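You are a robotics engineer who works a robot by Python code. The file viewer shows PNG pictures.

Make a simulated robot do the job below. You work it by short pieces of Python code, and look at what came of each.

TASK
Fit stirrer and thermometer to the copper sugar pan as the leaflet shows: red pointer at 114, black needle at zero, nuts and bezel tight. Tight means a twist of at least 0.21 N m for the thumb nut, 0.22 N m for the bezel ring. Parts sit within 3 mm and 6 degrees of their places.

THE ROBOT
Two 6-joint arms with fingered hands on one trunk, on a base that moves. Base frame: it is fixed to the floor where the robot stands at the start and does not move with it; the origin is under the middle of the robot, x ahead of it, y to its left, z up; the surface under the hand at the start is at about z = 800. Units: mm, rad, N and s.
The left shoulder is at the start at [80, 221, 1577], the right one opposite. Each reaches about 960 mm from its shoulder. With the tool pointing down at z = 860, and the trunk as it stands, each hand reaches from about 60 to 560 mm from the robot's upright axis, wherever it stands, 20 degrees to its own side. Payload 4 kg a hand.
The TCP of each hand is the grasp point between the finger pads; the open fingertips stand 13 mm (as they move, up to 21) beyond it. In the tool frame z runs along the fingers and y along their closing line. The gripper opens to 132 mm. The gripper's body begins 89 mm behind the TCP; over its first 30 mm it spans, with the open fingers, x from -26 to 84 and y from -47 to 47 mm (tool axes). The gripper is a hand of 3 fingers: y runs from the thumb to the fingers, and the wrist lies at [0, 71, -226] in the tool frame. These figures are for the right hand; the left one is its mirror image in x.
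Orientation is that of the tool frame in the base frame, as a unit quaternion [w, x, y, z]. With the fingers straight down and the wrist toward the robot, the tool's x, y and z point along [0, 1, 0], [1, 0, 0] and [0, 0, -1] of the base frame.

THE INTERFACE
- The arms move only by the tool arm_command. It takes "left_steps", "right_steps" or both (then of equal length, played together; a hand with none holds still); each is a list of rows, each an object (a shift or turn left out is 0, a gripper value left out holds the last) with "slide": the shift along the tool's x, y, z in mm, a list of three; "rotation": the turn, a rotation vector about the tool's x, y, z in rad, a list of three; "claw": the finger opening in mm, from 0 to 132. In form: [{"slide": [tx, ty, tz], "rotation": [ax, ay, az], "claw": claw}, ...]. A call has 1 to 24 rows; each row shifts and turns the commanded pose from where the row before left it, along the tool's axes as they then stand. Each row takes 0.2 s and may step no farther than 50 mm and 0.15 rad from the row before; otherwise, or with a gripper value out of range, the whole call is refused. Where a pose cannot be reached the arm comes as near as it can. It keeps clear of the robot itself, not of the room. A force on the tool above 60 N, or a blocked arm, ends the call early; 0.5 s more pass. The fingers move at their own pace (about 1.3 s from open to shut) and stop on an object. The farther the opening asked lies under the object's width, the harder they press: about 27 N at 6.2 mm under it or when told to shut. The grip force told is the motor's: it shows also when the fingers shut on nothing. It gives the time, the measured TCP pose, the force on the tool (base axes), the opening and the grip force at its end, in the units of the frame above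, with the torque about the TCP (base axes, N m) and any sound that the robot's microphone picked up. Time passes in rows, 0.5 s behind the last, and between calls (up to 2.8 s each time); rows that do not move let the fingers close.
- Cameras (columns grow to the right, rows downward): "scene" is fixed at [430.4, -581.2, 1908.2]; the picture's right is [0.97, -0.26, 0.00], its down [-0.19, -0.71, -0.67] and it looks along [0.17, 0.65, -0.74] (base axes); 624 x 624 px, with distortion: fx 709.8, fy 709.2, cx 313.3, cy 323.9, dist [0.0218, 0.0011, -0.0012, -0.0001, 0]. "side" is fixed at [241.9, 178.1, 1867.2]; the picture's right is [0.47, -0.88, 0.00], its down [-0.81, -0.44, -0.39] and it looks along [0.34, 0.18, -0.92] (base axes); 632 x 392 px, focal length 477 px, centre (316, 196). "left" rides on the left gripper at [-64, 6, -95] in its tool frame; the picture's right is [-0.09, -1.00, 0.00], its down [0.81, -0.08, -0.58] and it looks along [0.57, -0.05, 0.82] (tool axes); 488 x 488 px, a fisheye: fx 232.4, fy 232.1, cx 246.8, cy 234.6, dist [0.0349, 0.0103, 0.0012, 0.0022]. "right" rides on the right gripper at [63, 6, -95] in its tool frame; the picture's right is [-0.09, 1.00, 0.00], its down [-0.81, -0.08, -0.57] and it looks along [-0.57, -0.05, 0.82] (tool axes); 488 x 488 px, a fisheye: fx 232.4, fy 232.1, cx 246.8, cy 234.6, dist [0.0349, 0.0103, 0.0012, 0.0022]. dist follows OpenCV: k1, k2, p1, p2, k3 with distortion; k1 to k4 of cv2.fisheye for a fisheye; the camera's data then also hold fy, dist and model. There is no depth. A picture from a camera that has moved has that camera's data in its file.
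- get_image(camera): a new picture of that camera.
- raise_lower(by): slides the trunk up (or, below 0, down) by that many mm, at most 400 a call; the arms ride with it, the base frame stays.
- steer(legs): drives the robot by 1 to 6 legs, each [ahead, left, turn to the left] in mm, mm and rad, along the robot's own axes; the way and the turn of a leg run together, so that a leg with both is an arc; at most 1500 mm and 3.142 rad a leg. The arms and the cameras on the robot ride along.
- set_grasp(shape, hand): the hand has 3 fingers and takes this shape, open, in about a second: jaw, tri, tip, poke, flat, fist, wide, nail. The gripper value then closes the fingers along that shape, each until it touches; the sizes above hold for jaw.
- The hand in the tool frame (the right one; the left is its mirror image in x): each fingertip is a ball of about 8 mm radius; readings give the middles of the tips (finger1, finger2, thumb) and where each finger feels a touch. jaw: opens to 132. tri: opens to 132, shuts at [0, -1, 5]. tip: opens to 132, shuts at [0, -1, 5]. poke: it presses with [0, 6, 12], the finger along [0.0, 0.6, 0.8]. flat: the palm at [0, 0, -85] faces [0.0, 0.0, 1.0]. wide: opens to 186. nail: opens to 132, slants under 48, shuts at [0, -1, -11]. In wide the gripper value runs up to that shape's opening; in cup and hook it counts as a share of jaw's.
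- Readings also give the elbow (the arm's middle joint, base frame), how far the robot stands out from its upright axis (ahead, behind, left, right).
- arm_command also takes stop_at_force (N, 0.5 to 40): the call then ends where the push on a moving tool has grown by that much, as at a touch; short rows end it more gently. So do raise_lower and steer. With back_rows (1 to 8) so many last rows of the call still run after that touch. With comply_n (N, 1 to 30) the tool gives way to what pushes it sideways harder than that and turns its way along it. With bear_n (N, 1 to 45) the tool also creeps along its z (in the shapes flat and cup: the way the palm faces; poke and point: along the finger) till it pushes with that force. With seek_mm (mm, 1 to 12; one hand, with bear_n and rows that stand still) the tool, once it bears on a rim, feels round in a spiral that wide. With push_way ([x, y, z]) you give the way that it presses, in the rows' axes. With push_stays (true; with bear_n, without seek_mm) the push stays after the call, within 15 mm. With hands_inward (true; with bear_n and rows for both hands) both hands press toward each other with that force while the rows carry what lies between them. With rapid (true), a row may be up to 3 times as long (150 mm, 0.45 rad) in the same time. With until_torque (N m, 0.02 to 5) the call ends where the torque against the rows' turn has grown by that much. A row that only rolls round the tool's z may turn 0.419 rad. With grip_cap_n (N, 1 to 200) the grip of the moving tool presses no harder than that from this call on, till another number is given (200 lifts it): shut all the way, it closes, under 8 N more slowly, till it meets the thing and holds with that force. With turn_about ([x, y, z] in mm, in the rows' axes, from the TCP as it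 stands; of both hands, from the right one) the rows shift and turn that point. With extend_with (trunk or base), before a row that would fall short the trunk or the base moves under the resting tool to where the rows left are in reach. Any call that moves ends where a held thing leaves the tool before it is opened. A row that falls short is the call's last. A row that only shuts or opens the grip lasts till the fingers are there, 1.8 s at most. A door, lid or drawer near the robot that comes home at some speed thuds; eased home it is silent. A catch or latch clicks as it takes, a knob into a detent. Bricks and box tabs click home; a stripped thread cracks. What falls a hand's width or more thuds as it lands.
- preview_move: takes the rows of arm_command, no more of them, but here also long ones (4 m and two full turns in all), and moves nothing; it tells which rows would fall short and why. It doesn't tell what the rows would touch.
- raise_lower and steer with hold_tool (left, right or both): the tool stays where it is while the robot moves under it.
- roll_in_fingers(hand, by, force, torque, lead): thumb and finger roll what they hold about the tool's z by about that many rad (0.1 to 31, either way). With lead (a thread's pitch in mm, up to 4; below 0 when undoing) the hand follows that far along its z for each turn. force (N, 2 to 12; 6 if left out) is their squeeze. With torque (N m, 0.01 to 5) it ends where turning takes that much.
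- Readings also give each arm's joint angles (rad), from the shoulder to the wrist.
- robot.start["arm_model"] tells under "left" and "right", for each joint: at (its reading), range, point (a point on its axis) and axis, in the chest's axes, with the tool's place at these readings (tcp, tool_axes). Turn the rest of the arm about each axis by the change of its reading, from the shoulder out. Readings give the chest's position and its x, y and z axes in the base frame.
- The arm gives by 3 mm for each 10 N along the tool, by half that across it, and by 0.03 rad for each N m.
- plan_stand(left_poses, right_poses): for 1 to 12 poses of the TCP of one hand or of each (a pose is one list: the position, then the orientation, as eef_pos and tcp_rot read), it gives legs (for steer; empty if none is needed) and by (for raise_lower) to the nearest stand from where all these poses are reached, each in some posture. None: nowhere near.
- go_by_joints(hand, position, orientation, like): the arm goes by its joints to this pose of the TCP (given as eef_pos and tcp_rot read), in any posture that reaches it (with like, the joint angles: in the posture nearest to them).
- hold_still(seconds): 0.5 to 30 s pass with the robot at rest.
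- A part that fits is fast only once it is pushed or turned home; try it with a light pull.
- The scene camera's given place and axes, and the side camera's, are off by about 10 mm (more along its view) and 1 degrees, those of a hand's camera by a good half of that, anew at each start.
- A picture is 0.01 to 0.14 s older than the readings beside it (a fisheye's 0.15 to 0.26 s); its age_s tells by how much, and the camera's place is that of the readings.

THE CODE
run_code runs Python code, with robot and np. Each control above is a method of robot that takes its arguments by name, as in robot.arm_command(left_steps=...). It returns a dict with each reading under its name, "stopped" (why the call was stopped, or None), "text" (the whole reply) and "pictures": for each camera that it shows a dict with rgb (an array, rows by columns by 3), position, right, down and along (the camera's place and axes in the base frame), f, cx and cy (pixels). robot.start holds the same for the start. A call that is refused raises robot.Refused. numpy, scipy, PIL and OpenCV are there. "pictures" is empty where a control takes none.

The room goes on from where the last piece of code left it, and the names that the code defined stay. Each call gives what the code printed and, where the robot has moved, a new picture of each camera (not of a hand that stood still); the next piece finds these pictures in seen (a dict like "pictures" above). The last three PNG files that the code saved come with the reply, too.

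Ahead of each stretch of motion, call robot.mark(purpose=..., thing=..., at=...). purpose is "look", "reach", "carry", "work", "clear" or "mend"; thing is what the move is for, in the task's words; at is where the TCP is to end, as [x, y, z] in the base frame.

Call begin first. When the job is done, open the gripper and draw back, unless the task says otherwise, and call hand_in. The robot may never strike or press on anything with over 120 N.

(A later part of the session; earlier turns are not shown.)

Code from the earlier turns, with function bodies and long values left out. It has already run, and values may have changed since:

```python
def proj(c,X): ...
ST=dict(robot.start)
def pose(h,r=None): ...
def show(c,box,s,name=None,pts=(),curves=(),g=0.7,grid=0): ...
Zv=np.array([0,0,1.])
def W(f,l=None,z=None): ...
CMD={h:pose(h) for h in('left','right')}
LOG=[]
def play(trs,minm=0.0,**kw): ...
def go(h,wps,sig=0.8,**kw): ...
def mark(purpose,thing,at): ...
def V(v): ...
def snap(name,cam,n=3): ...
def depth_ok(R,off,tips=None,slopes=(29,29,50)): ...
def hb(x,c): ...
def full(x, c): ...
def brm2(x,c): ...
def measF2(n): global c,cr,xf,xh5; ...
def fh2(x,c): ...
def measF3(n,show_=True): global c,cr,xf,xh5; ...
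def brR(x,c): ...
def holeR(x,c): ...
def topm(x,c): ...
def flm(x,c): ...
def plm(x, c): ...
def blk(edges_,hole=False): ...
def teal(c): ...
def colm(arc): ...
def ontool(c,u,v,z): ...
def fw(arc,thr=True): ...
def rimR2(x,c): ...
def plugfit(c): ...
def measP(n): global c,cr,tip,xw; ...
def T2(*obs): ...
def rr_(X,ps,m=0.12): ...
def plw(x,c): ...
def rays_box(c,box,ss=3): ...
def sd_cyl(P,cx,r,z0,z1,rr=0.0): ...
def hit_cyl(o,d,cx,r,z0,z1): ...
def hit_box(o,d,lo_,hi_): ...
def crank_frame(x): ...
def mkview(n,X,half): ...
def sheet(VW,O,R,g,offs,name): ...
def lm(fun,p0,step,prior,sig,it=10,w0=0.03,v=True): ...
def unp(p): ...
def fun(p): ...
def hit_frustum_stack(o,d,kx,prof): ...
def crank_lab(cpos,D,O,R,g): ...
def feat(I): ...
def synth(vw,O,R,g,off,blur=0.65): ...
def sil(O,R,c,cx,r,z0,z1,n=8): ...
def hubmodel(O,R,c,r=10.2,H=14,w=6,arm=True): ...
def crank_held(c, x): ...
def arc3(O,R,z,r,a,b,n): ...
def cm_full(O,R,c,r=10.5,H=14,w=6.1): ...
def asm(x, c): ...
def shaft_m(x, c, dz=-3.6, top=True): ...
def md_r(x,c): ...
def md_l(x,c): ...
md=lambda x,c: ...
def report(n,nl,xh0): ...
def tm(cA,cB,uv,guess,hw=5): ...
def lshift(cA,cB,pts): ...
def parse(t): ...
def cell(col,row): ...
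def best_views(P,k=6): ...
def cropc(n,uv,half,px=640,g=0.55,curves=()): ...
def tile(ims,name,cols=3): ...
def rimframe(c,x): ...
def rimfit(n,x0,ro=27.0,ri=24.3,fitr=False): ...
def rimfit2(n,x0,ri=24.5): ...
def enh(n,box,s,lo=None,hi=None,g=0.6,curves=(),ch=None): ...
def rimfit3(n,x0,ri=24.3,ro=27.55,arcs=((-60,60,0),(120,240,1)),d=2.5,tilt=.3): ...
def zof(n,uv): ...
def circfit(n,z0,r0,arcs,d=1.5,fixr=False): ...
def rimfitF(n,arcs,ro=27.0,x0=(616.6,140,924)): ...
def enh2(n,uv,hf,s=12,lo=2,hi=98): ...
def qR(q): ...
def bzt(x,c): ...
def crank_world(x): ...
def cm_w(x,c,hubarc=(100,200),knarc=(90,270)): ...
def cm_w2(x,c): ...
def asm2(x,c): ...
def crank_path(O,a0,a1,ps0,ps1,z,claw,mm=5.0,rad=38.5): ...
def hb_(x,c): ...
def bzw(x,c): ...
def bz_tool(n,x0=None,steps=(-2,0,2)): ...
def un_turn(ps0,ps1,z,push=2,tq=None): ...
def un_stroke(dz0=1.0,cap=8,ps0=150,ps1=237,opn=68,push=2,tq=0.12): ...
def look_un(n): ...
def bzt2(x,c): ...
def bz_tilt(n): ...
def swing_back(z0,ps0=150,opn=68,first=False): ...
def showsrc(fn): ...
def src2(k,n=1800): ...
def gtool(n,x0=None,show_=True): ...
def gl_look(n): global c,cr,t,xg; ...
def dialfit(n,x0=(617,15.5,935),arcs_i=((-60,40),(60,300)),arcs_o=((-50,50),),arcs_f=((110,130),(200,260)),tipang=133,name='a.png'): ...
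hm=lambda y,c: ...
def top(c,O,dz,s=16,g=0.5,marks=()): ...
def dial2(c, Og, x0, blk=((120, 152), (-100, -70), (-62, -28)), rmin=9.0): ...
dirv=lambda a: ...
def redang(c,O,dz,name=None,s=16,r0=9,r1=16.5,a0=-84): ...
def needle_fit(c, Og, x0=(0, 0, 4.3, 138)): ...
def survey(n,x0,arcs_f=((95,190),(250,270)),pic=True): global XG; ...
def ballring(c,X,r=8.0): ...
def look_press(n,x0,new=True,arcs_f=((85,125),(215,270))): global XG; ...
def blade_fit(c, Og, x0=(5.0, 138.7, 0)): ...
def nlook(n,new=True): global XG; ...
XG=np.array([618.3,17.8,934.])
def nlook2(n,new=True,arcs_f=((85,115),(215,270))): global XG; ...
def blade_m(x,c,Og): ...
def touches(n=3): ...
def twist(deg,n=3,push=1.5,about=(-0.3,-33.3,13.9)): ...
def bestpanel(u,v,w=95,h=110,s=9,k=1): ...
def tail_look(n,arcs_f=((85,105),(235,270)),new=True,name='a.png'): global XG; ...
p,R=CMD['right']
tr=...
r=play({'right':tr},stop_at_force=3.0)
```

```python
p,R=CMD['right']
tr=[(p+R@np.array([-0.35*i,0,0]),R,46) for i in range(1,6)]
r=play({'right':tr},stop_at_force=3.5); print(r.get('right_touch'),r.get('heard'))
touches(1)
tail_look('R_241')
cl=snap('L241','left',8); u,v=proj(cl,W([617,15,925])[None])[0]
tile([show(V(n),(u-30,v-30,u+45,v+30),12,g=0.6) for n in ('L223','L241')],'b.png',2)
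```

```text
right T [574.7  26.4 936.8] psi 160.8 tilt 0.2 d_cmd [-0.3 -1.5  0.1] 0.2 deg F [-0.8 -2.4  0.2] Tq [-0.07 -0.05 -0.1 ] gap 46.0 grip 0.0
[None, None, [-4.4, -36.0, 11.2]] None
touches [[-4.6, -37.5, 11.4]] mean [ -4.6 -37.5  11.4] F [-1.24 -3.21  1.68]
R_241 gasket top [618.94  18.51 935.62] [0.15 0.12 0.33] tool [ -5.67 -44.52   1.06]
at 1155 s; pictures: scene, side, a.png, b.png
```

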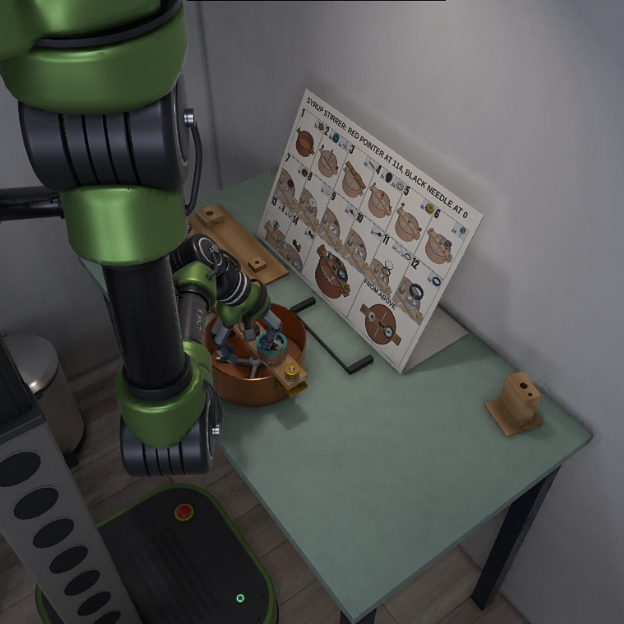

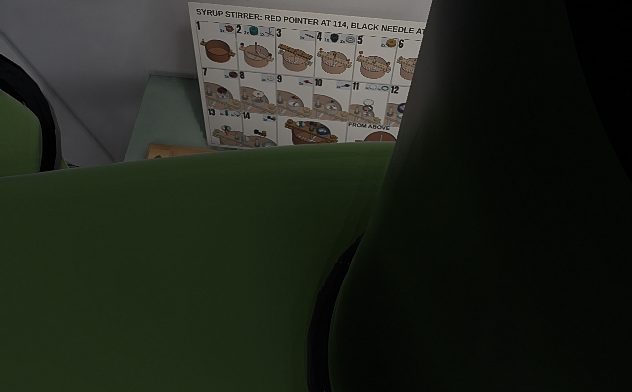

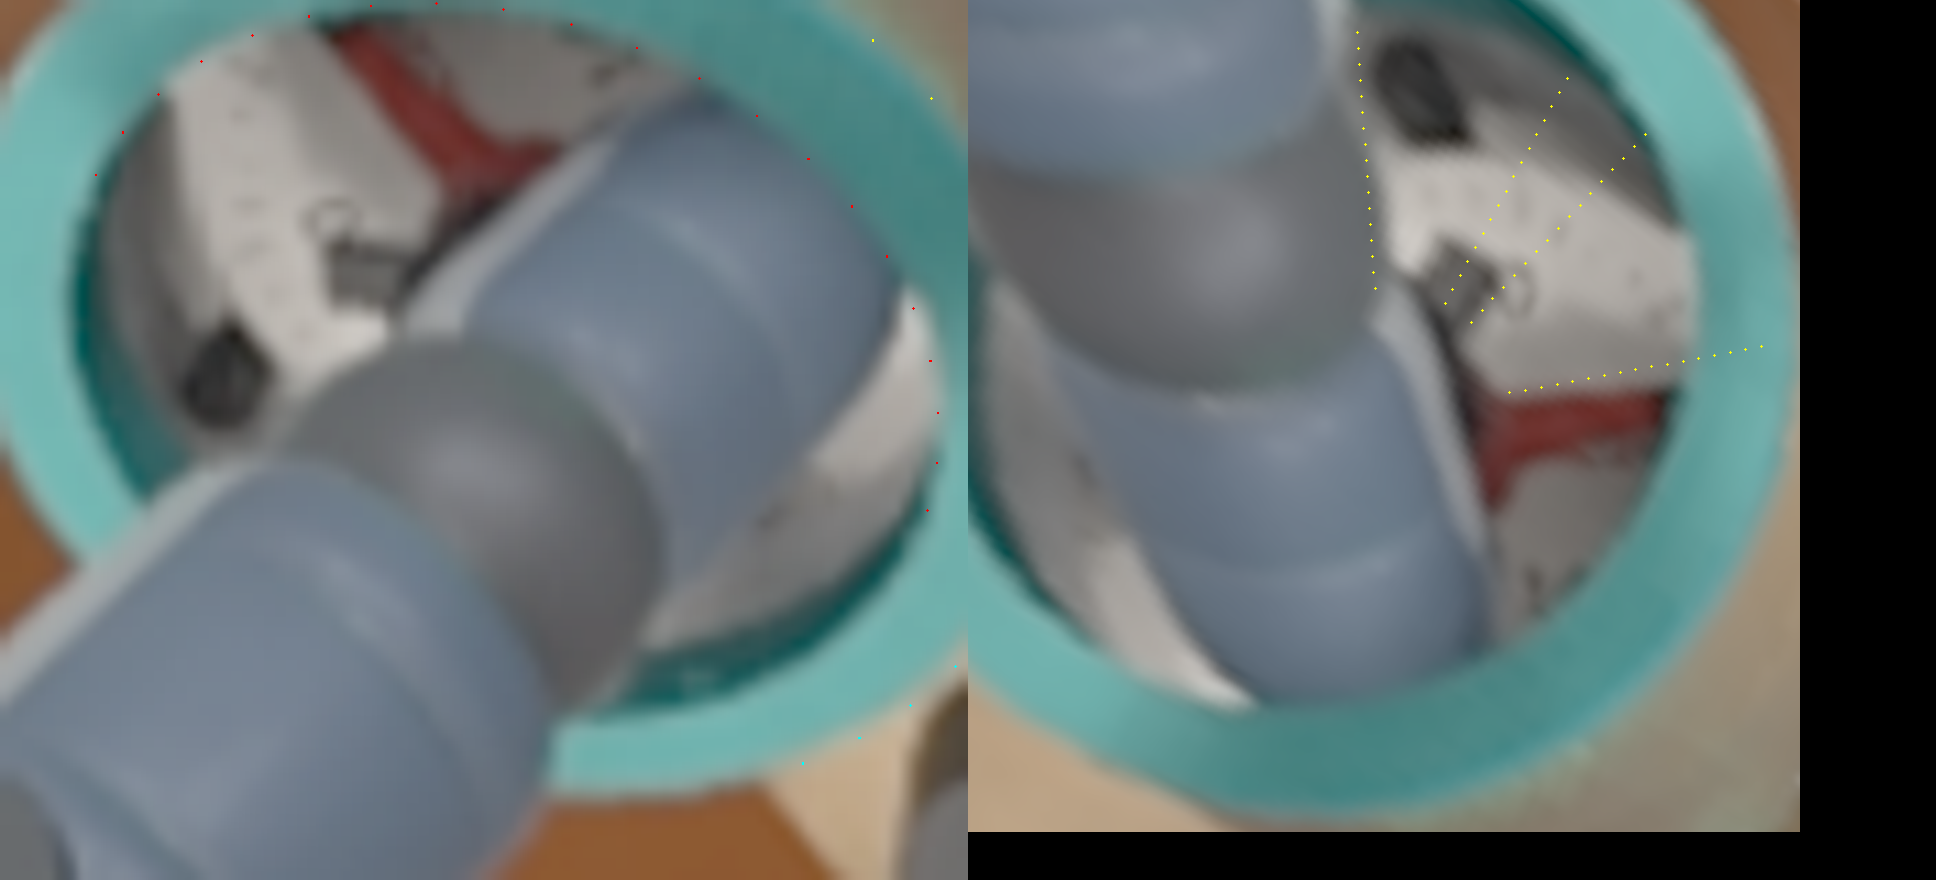

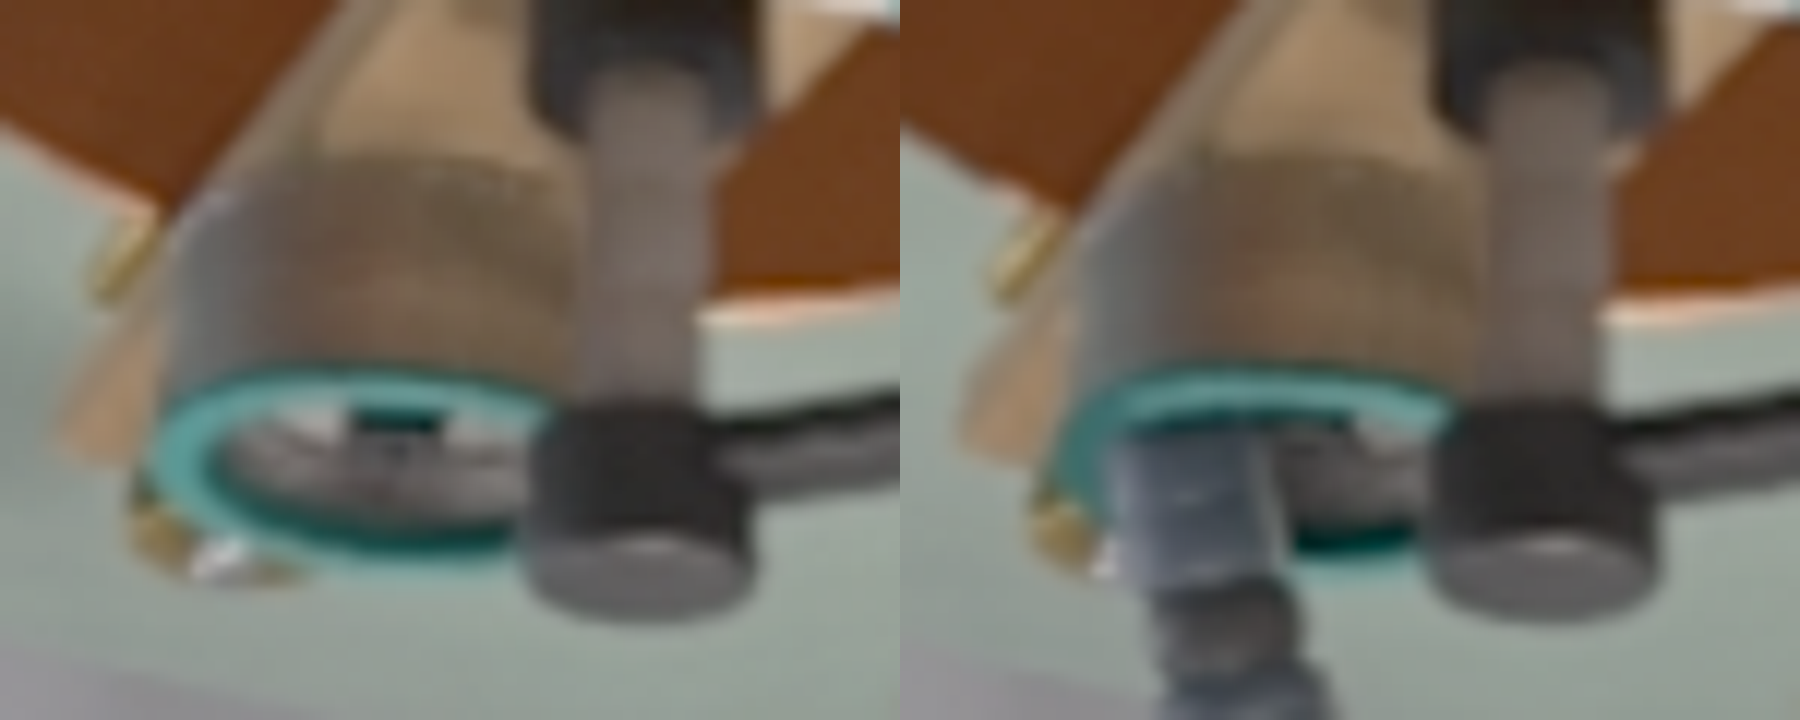

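```python
p,R=CMD['right']
tr=[(p+R@np.array([-0.35*i,0,0.05*i]),R,46) for i in range(1,6)]
r=play({'right':tr+[tr[-1]]*2},stop_at_force=3.5); print(r.get('right_touch'),r.get('heard'),r.get('right_mean force'))
tail_look('R_242')
cl=snap('L242','left',8); u,v=proj(cl,W([617,15,925])[None])[0]
a1=[show(V(n),(u-30,v-30,u+45,v+30),8,g=0.6) for n in ('L223','L241','L242')]
a2=[show(V(n),(150,205,200,245),12,g=0.5) for n in ('R_240','R_241','R_242')]
tile(a1+a2,'b.png',3)
```

```text
right T [574.1  27.3 936.9] psi 160.6 tilt 0.4 d_cmd [-1.5 -2.3  0.5] 0.2 deg F [-2.3 -3.9  3.2] Tq [-0.05 -0.09 -0.13] gap 46.3 grip 0.0
[None, None, [-4.9, -36.0, 9.9]] None [0.26, -4.21, 3.0]
R_242 gasket top [619.16  20.2  936.87] [0.16 0.12 0.33] tool [ -5.59 -44.16  -0.45]
at 1157 s; pictures: scene, side, a.png, b.png
```

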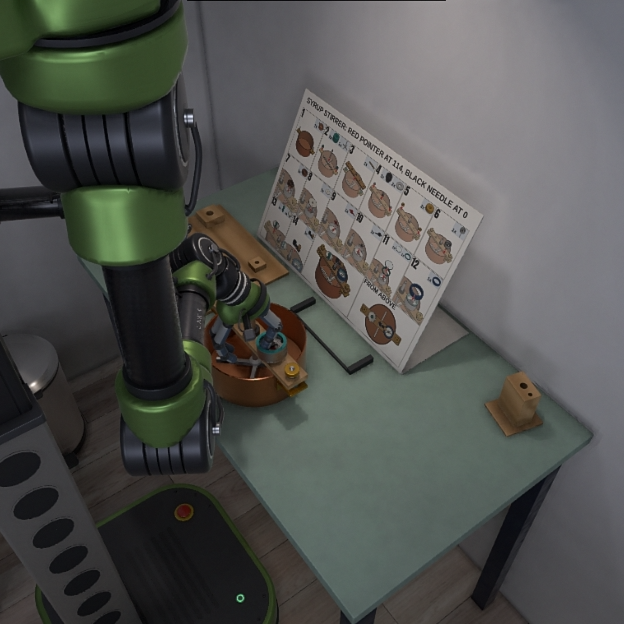

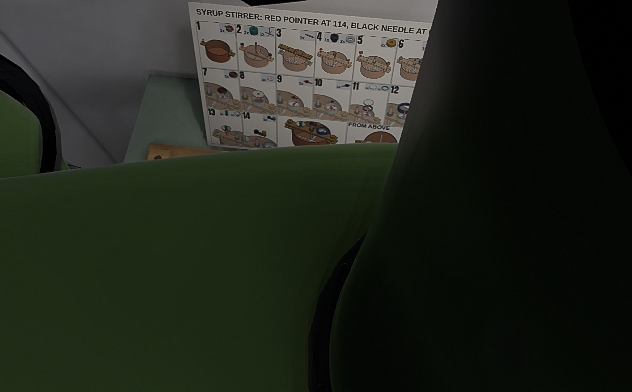

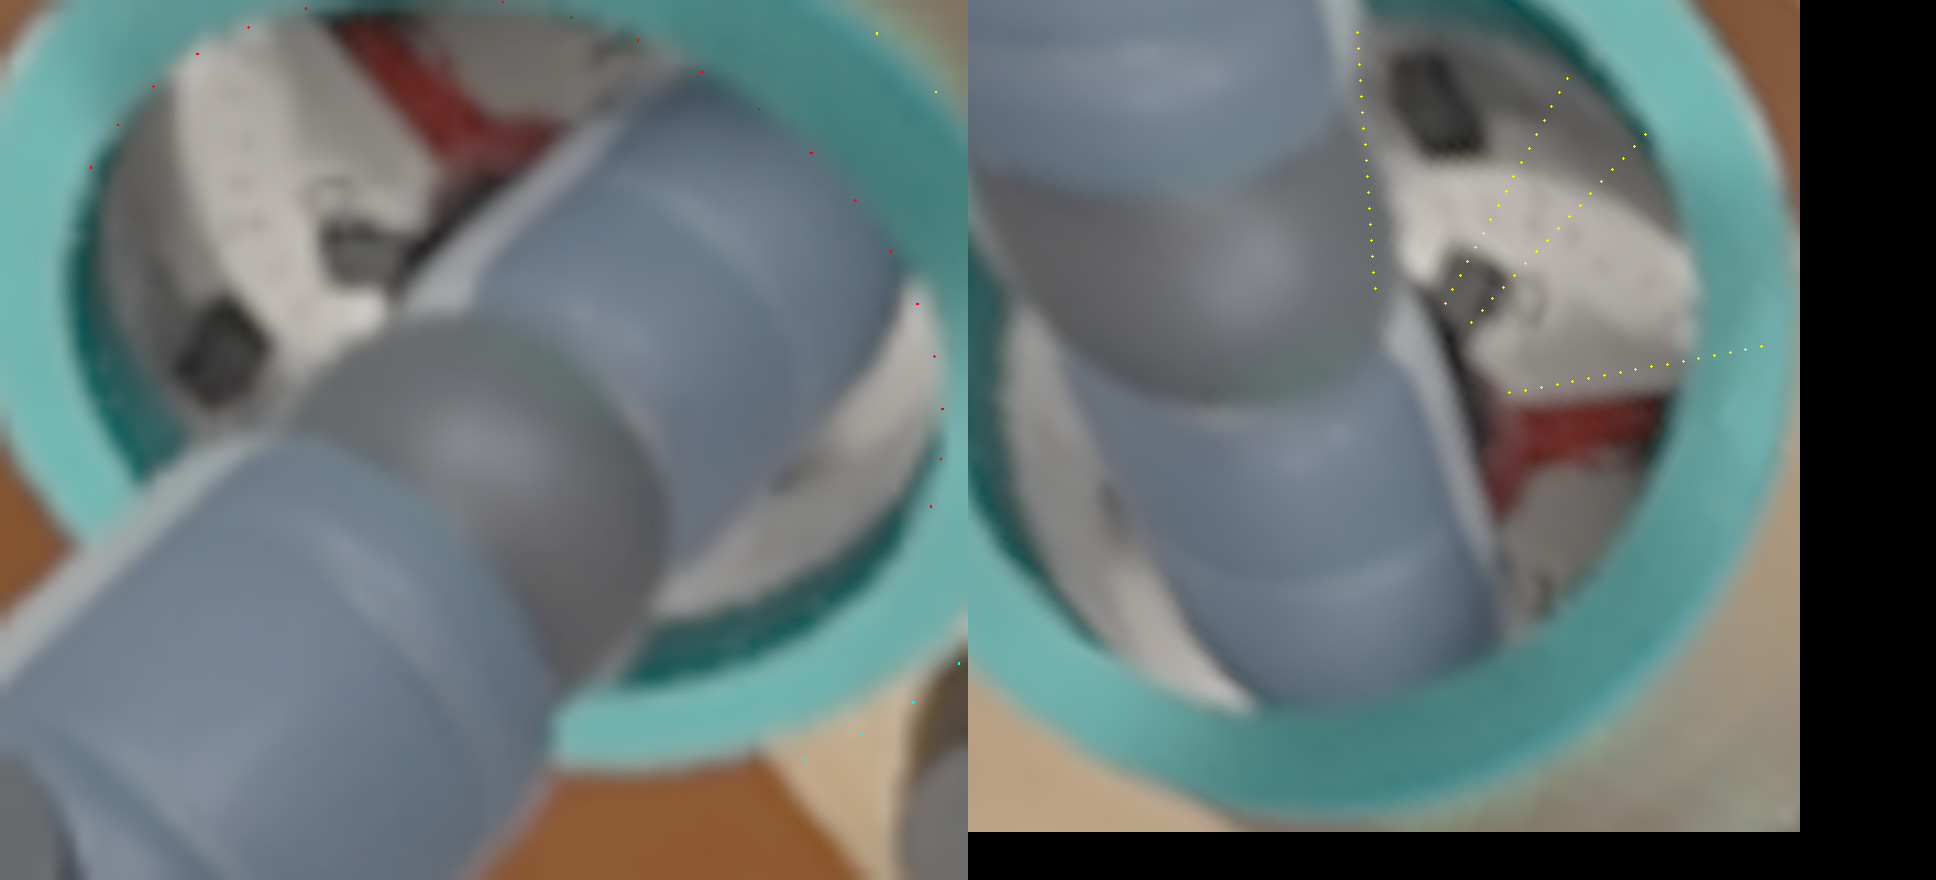

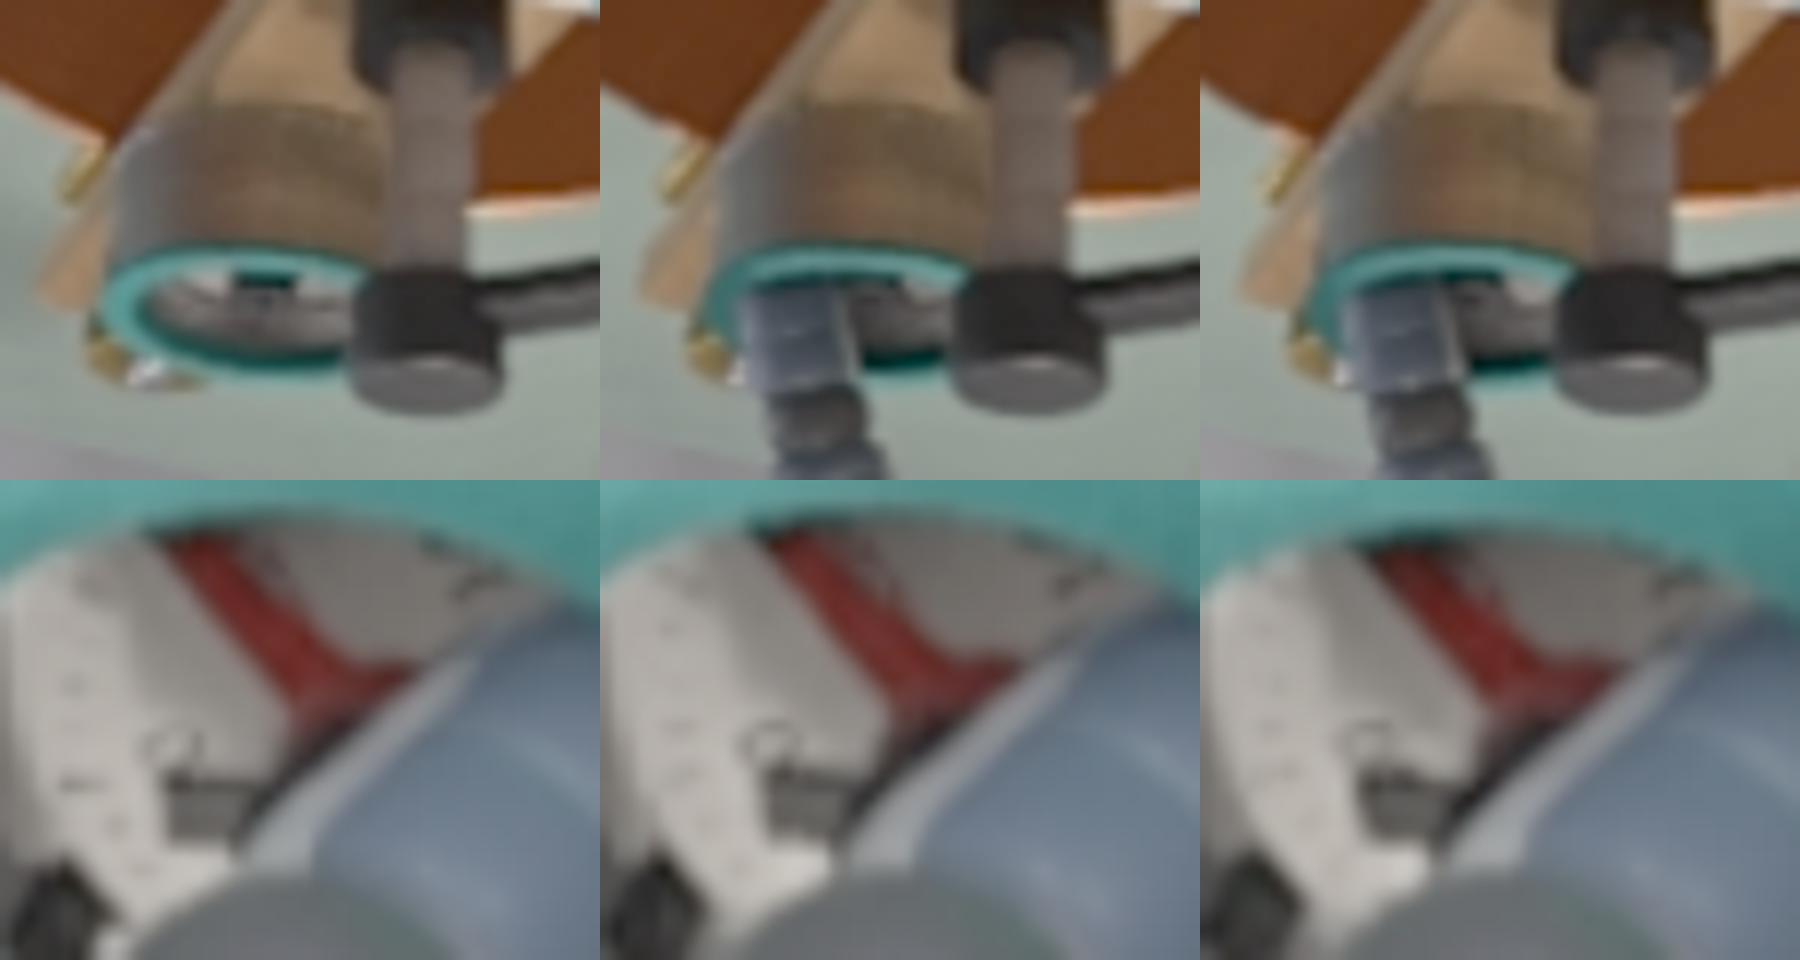

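```python
p,R=CMD['right']
tr=[(p+R@np.array([-0.35*i,0,0.08*i]),R,46) for i in range(1,7)]
r=play({'right':tr+[tr[-1]]*2},stop_at_force=4.0); print(r.get('right_touch'),r.get('heard'),r.get('right_mean force'))
tail_look('R_243')
cl=snap('L243','left',8); u,v=proj(cl,W([617,15,925])[None])[0]
a1=[show(V(n),(u-30,v-50,u+65,v+26),6.3,g=0.6) for n in ('L223','L242','L243')]
a2=[show(V(n),(150,205,200,245),12,g=0.5) for n in ('R_241','R_242','R_243')]
tile(a1+a2,'b.png',3)
```

```text
right T [574.   27.6 936.9] psi 160.5 tilt 0.5 d_cmd [-2.3 -4.   0.9] 0.4 deg F [-3.7 -5.4  4.6] Tq [-0.09 -0.12 -0.25] gap 45.9 grip 0.0
[None, None, [-4.8, -37.1, 10.7]] None [-0.15, -7.13, 5.23]
R_243 gasket top [619.97  21.98 936.44] [0.16 0.12 0.33] tool [ -5.43 -44.34  -0.5 ]
at 1159 s; pictures: scene, side, a.png, b.png
```

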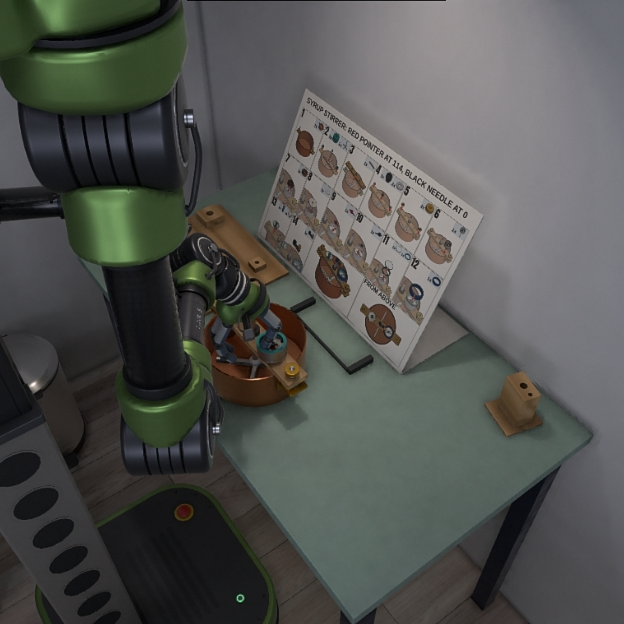

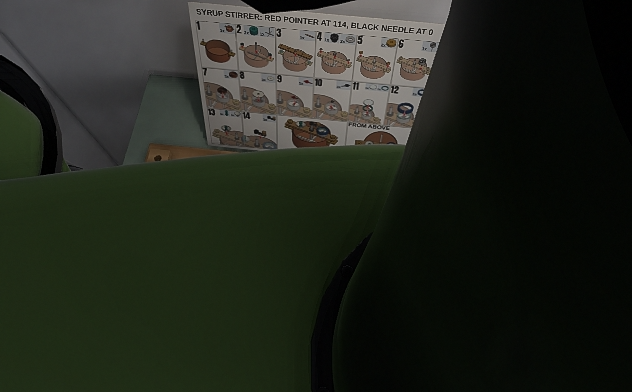

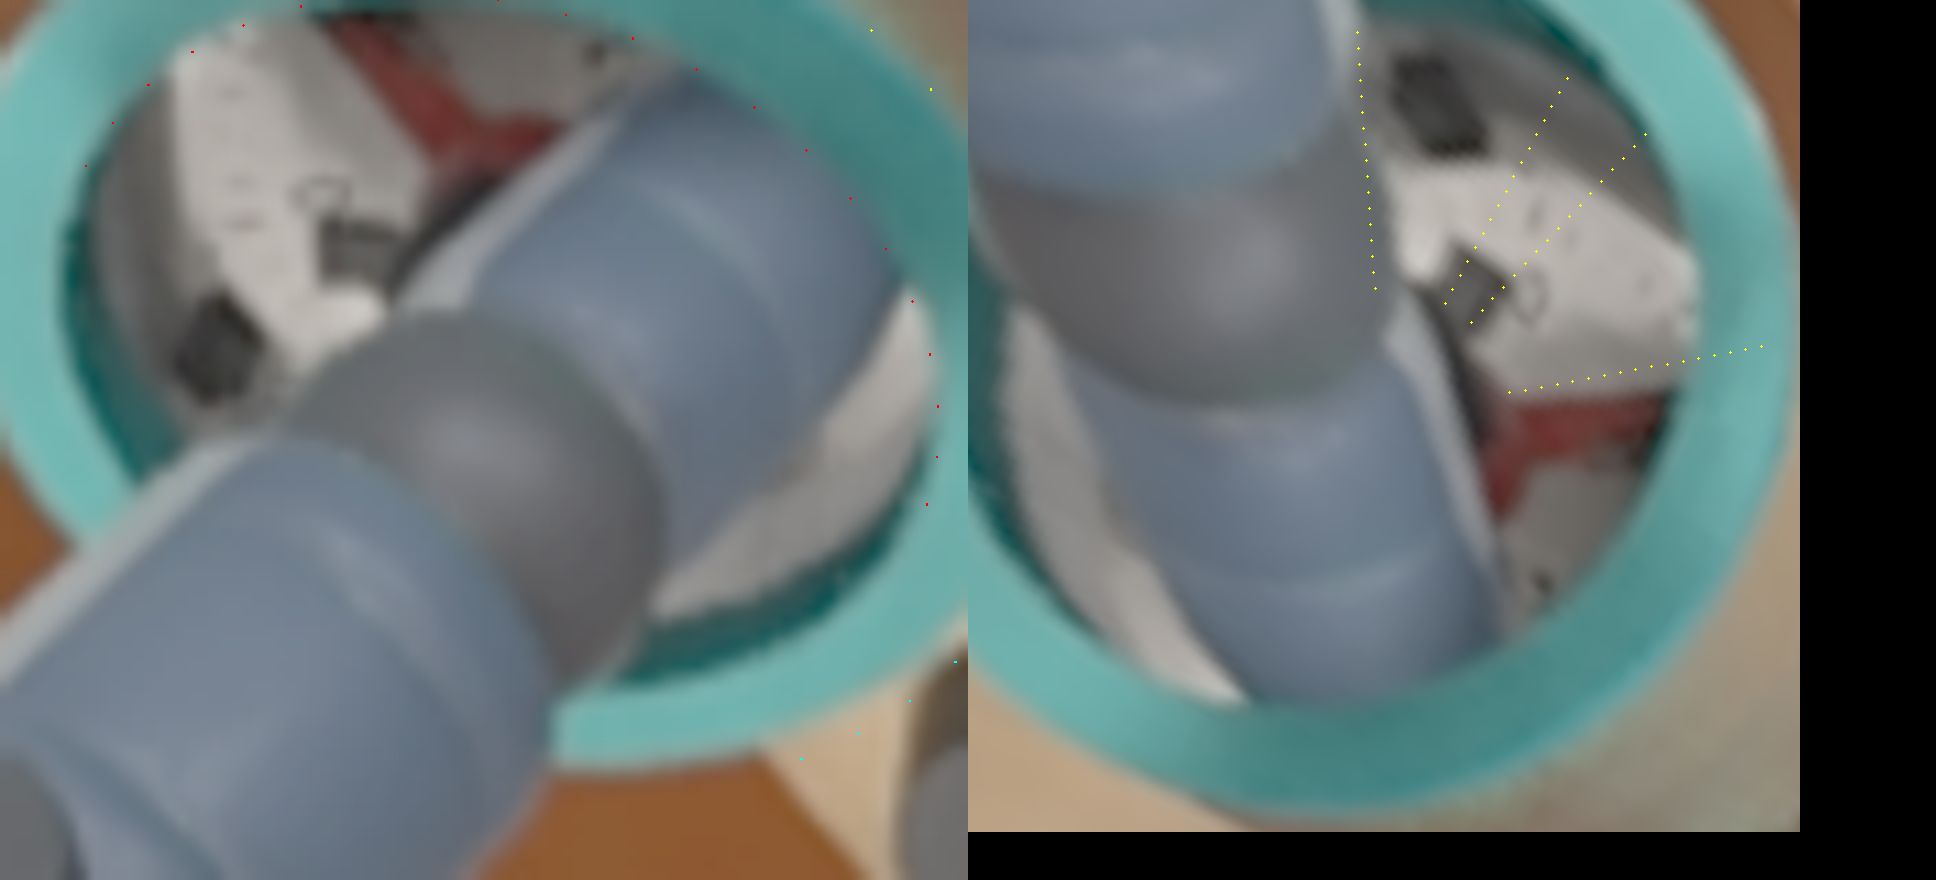

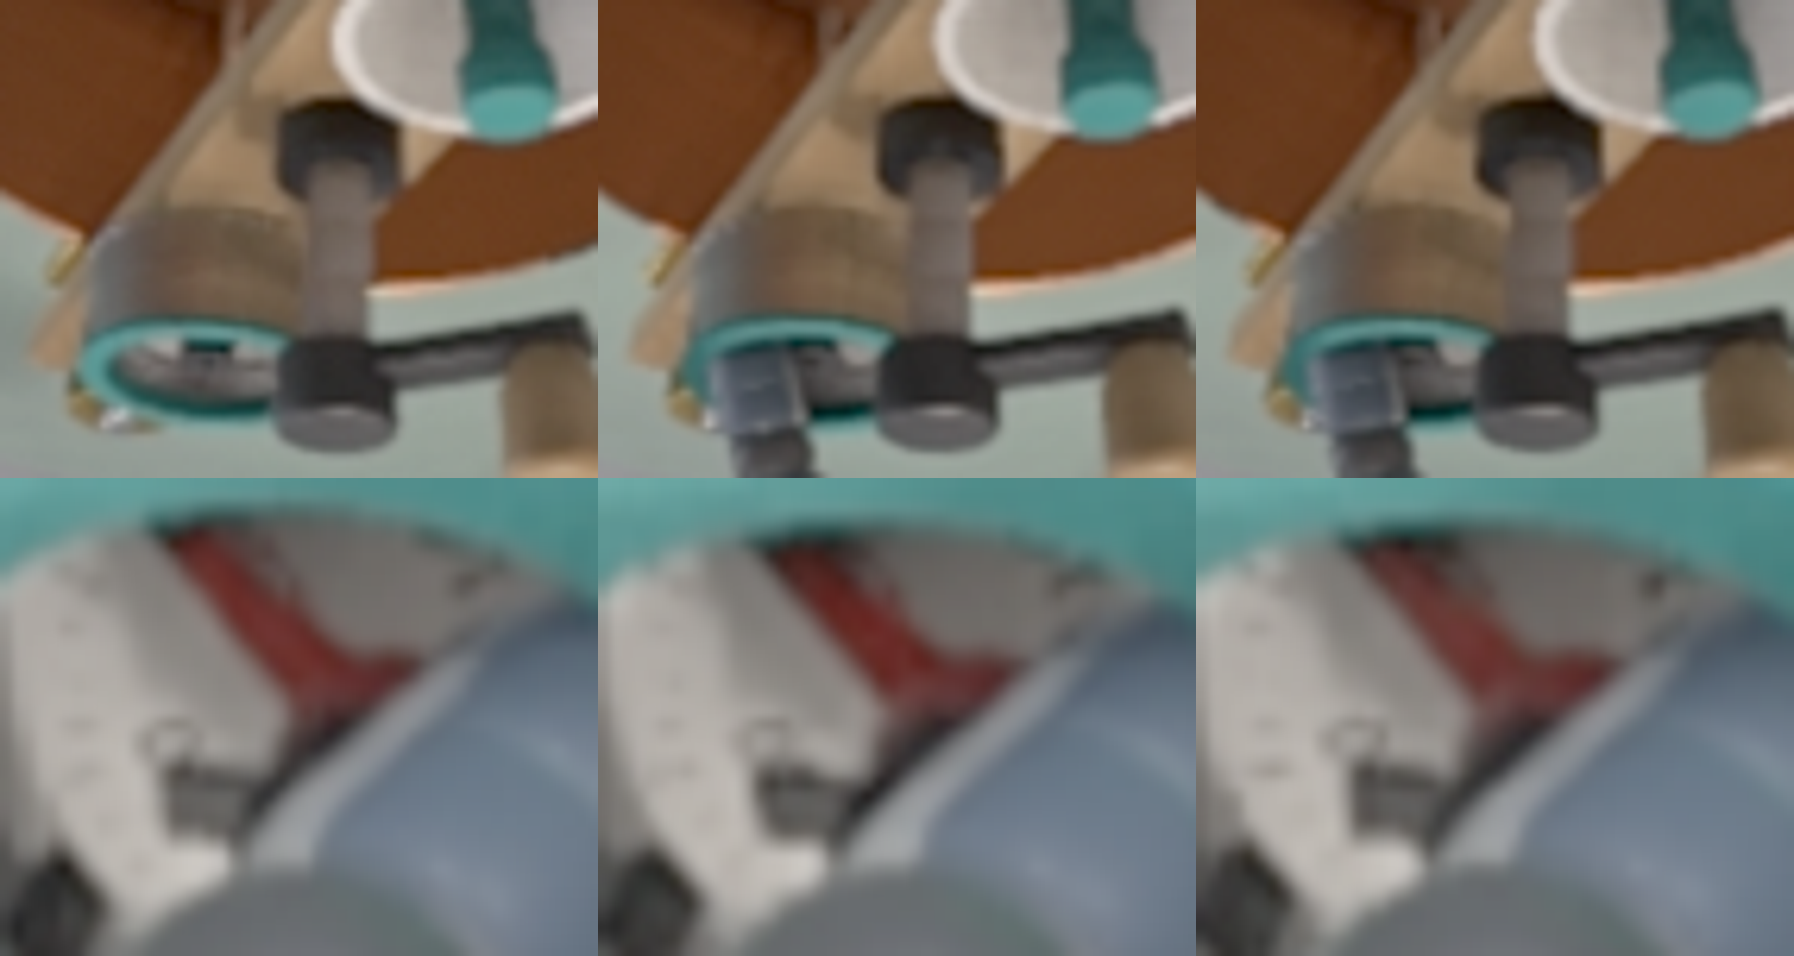

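```python
p,R=CMD['right']
mark('mend','black needle',p+R@np.array([7,0,-25]))
r=go('right',[(p+R@np.array([7.2,-0.3,-1.2]),R,1.5,46),(p+R@np.array([7.0,-0.8,-8]),R,2.5,46),(p+R@np.array([5,-8,-24]),R,6,46)],sig=0.35); print(r.get('right_touch'),r.get('heard'))
ST['right_touch']=r.get('right_touch')
XG=np.array([618,16.5,935.5]); ND=[6.3,148.]
nlook2('R_244')
x_,cost,mask=dial2(V('R_244'),W(XG),[-.3,.3,17.3,1],); print('dial',x_.round(2))
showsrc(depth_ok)
for sh in ('tip','nail','jaw','tri'):
    seen_=set()
    for l in LOG:
        for h in ('left','right'):
            if l.get(h+'_shape')==sh and l[h+'_finger_gap']<20:
                k_=(h,round(l[h+'_finger_gap']/2))
                if k_ not in seen_: seen_.add(k_); print(sh,h,l['clock'],l[h+'_finger_gap'],l[h+'_grip_force'],l[h+'_fingertips'],l.get(h+'_touch'))
```

```text
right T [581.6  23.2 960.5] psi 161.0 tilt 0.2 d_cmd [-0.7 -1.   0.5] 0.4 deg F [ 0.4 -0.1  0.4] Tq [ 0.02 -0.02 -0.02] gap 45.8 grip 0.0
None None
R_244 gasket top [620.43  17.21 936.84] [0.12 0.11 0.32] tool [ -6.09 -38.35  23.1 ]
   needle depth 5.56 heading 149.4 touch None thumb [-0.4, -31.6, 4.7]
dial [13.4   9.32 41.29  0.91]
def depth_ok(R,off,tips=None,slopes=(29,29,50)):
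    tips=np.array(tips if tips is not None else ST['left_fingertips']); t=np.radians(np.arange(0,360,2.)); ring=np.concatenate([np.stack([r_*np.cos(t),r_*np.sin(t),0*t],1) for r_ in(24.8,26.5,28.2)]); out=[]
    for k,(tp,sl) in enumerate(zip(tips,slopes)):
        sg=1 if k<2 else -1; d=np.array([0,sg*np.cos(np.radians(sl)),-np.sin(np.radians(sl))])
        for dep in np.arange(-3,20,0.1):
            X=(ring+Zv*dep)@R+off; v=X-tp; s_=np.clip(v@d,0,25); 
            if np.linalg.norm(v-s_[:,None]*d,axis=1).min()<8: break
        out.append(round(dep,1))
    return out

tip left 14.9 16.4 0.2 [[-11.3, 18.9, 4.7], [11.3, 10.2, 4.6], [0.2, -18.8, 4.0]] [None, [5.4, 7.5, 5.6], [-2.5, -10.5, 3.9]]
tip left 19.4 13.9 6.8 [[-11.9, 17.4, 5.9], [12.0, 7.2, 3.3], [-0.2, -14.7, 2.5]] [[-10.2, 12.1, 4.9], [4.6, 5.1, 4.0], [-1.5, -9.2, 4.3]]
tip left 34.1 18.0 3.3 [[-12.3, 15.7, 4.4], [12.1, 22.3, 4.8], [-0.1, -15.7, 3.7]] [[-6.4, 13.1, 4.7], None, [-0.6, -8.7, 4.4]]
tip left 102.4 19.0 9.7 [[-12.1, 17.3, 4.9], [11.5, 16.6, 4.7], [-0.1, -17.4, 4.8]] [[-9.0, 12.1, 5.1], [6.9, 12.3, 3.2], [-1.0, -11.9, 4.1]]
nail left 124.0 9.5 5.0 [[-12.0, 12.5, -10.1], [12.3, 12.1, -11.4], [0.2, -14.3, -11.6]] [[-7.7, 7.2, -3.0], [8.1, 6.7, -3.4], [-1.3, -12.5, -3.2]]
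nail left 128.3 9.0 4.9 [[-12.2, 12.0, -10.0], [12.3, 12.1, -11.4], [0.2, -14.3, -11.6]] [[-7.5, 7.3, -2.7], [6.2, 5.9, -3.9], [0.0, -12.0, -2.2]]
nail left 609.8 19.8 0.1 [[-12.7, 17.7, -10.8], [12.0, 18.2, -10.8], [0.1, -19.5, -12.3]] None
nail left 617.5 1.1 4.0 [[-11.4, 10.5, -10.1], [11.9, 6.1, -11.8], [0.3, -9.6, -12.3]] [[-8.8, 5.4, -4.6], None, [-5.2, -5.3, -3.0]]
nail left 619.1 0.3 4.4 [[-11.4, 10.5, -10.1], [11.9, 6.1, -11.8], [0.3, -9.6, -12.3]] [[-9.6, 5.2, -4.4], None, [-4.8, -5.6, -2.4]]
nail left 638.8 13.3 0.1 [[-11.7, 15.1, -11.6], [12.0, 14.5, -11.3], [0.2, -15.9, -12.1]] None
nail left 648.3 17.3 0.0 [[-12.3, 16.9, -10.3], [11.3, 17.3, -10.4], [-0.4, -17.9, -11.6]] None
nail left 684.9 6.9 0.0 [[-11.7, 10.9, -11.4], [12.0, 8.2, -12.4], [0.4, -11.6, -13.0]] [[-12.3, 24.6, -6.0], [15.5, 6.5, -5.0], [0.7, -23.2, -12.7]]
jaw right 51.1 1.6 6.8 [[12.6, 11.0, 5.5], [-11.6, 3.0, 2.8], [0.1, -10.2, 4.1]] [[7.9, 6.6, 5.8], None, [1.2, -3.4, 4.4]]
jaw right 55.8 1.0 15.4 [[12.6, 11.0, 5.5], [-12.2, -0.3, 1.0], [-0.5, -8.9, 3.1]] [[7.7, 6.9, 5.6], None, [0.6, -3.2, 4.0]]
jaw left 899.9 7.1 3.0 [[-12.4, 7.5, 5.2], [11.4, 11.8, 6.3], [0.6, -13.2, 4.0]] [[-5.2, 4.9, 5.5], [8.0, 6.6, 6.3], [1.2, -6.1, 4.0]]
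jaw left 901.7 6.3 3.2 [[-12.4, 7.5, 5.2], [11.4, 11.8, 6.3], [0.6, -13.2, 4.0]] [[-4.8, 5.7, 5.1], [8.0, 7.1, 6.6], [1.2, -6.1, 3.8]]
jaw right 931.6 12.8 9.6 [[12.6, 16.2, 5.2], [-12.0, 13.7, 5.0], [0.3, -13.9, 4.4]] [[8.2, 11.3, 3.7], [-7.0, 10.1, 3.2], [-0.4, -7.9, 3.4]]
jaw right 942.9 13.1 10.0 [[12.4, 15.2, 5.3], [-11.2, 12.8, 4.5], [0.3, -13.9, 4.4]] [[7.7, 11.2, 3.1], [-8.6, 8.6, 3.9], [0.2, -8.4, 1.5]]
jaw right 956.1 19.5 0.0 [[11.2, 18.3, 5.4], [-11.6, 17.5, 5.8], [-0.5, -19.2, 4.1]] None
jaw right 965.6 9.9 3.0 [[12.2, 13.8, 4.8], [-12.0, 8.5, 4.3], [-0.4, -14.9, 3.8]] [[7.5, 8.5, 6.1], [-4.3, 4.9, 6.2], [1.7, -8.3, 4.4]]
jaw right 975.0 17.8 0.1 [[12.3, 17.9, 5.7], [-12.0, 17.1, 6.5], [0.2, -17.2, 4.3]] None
at 1161 s; pictures: scene, right, side, a.png
```

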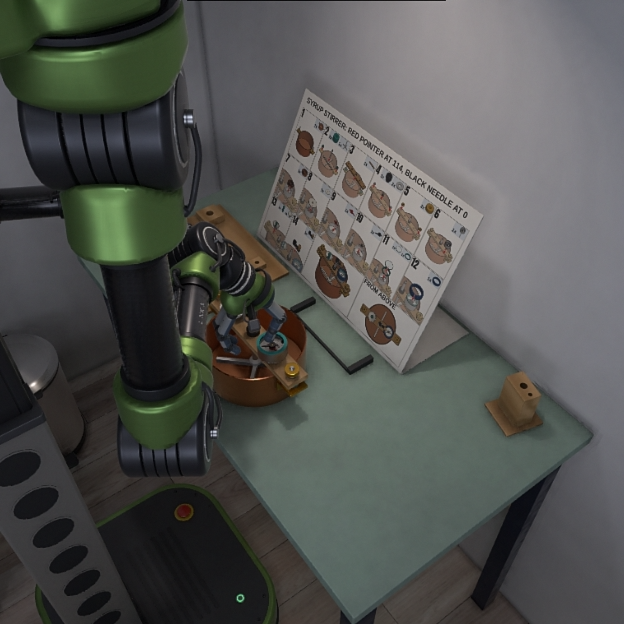

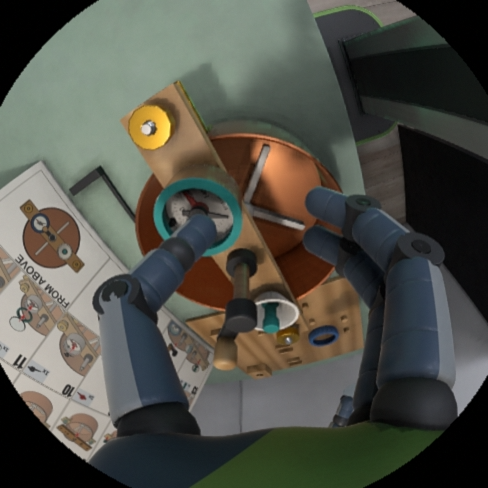

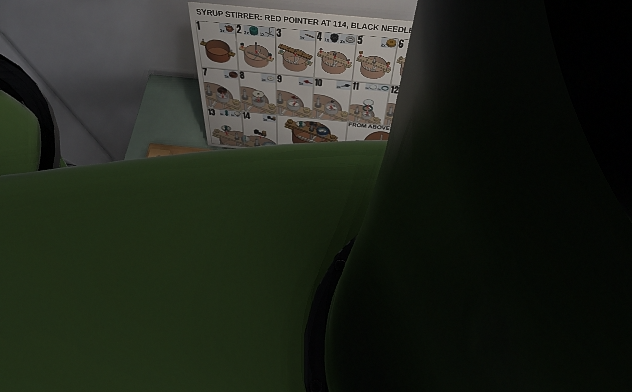

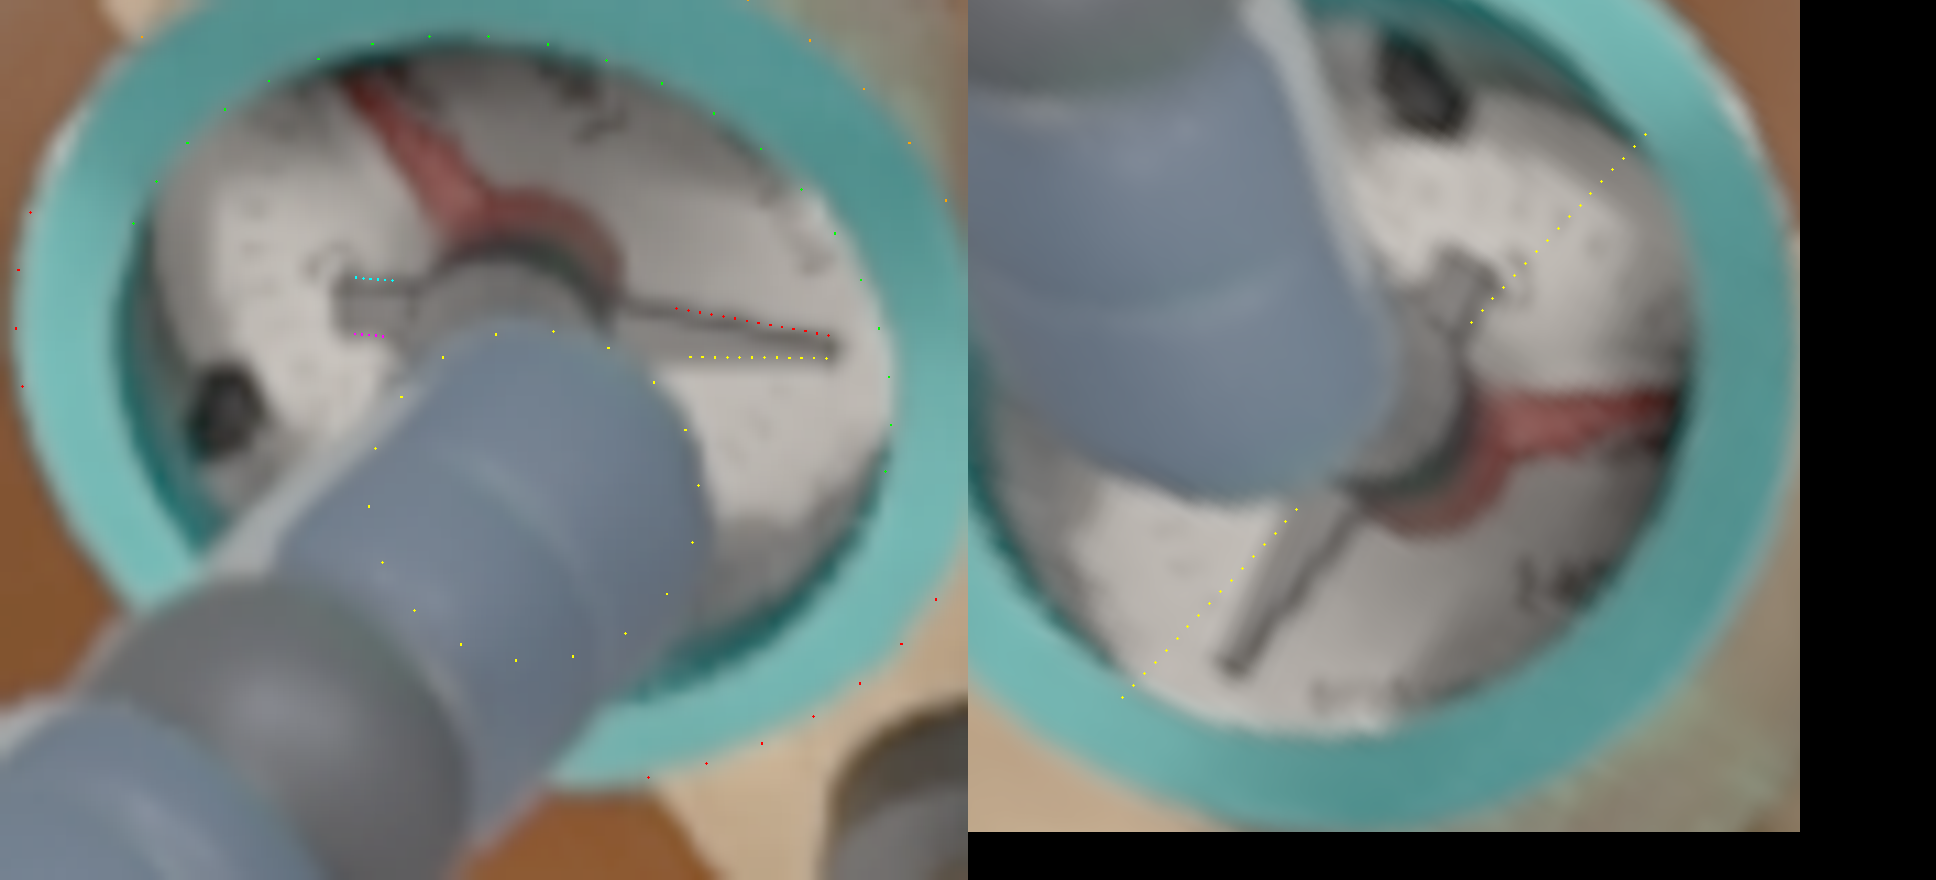

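```python
p,R=CMD['right']
p1=p+R@(np.array([-6.1,-38.35,29.4])-np.array([0,-34.0,13.9]))
mark('mend','black needle',p1)
r=go('right',[(p1+Zv*6,R,4,46),(p1+Zv*3,R,2,46)],sig=0.4)
ST['right_touch']=r.get('right_touch'); nlook2('R_245')
```

```text
right T [588.   28.8 947. ] psi 161.0 tilt 0.3 d_cmd [-0.4  0.3 -0.5] 0.4 deg F [-0.5  0.4 -0.5] Tq [ 0.01 -0.02  0.02] gap 45.8 grip 0.0
R_245 gasket top [619.24  17.01 934.04] [0.09 0.11 0.28] tool [  0.59 -32.95  13.41]
   needle depth 5.40 heading 149.5 touch None thumb [-0.4, -31.6, 4.7]
at 1163 s; pictures: scene, right, side, a.png
```

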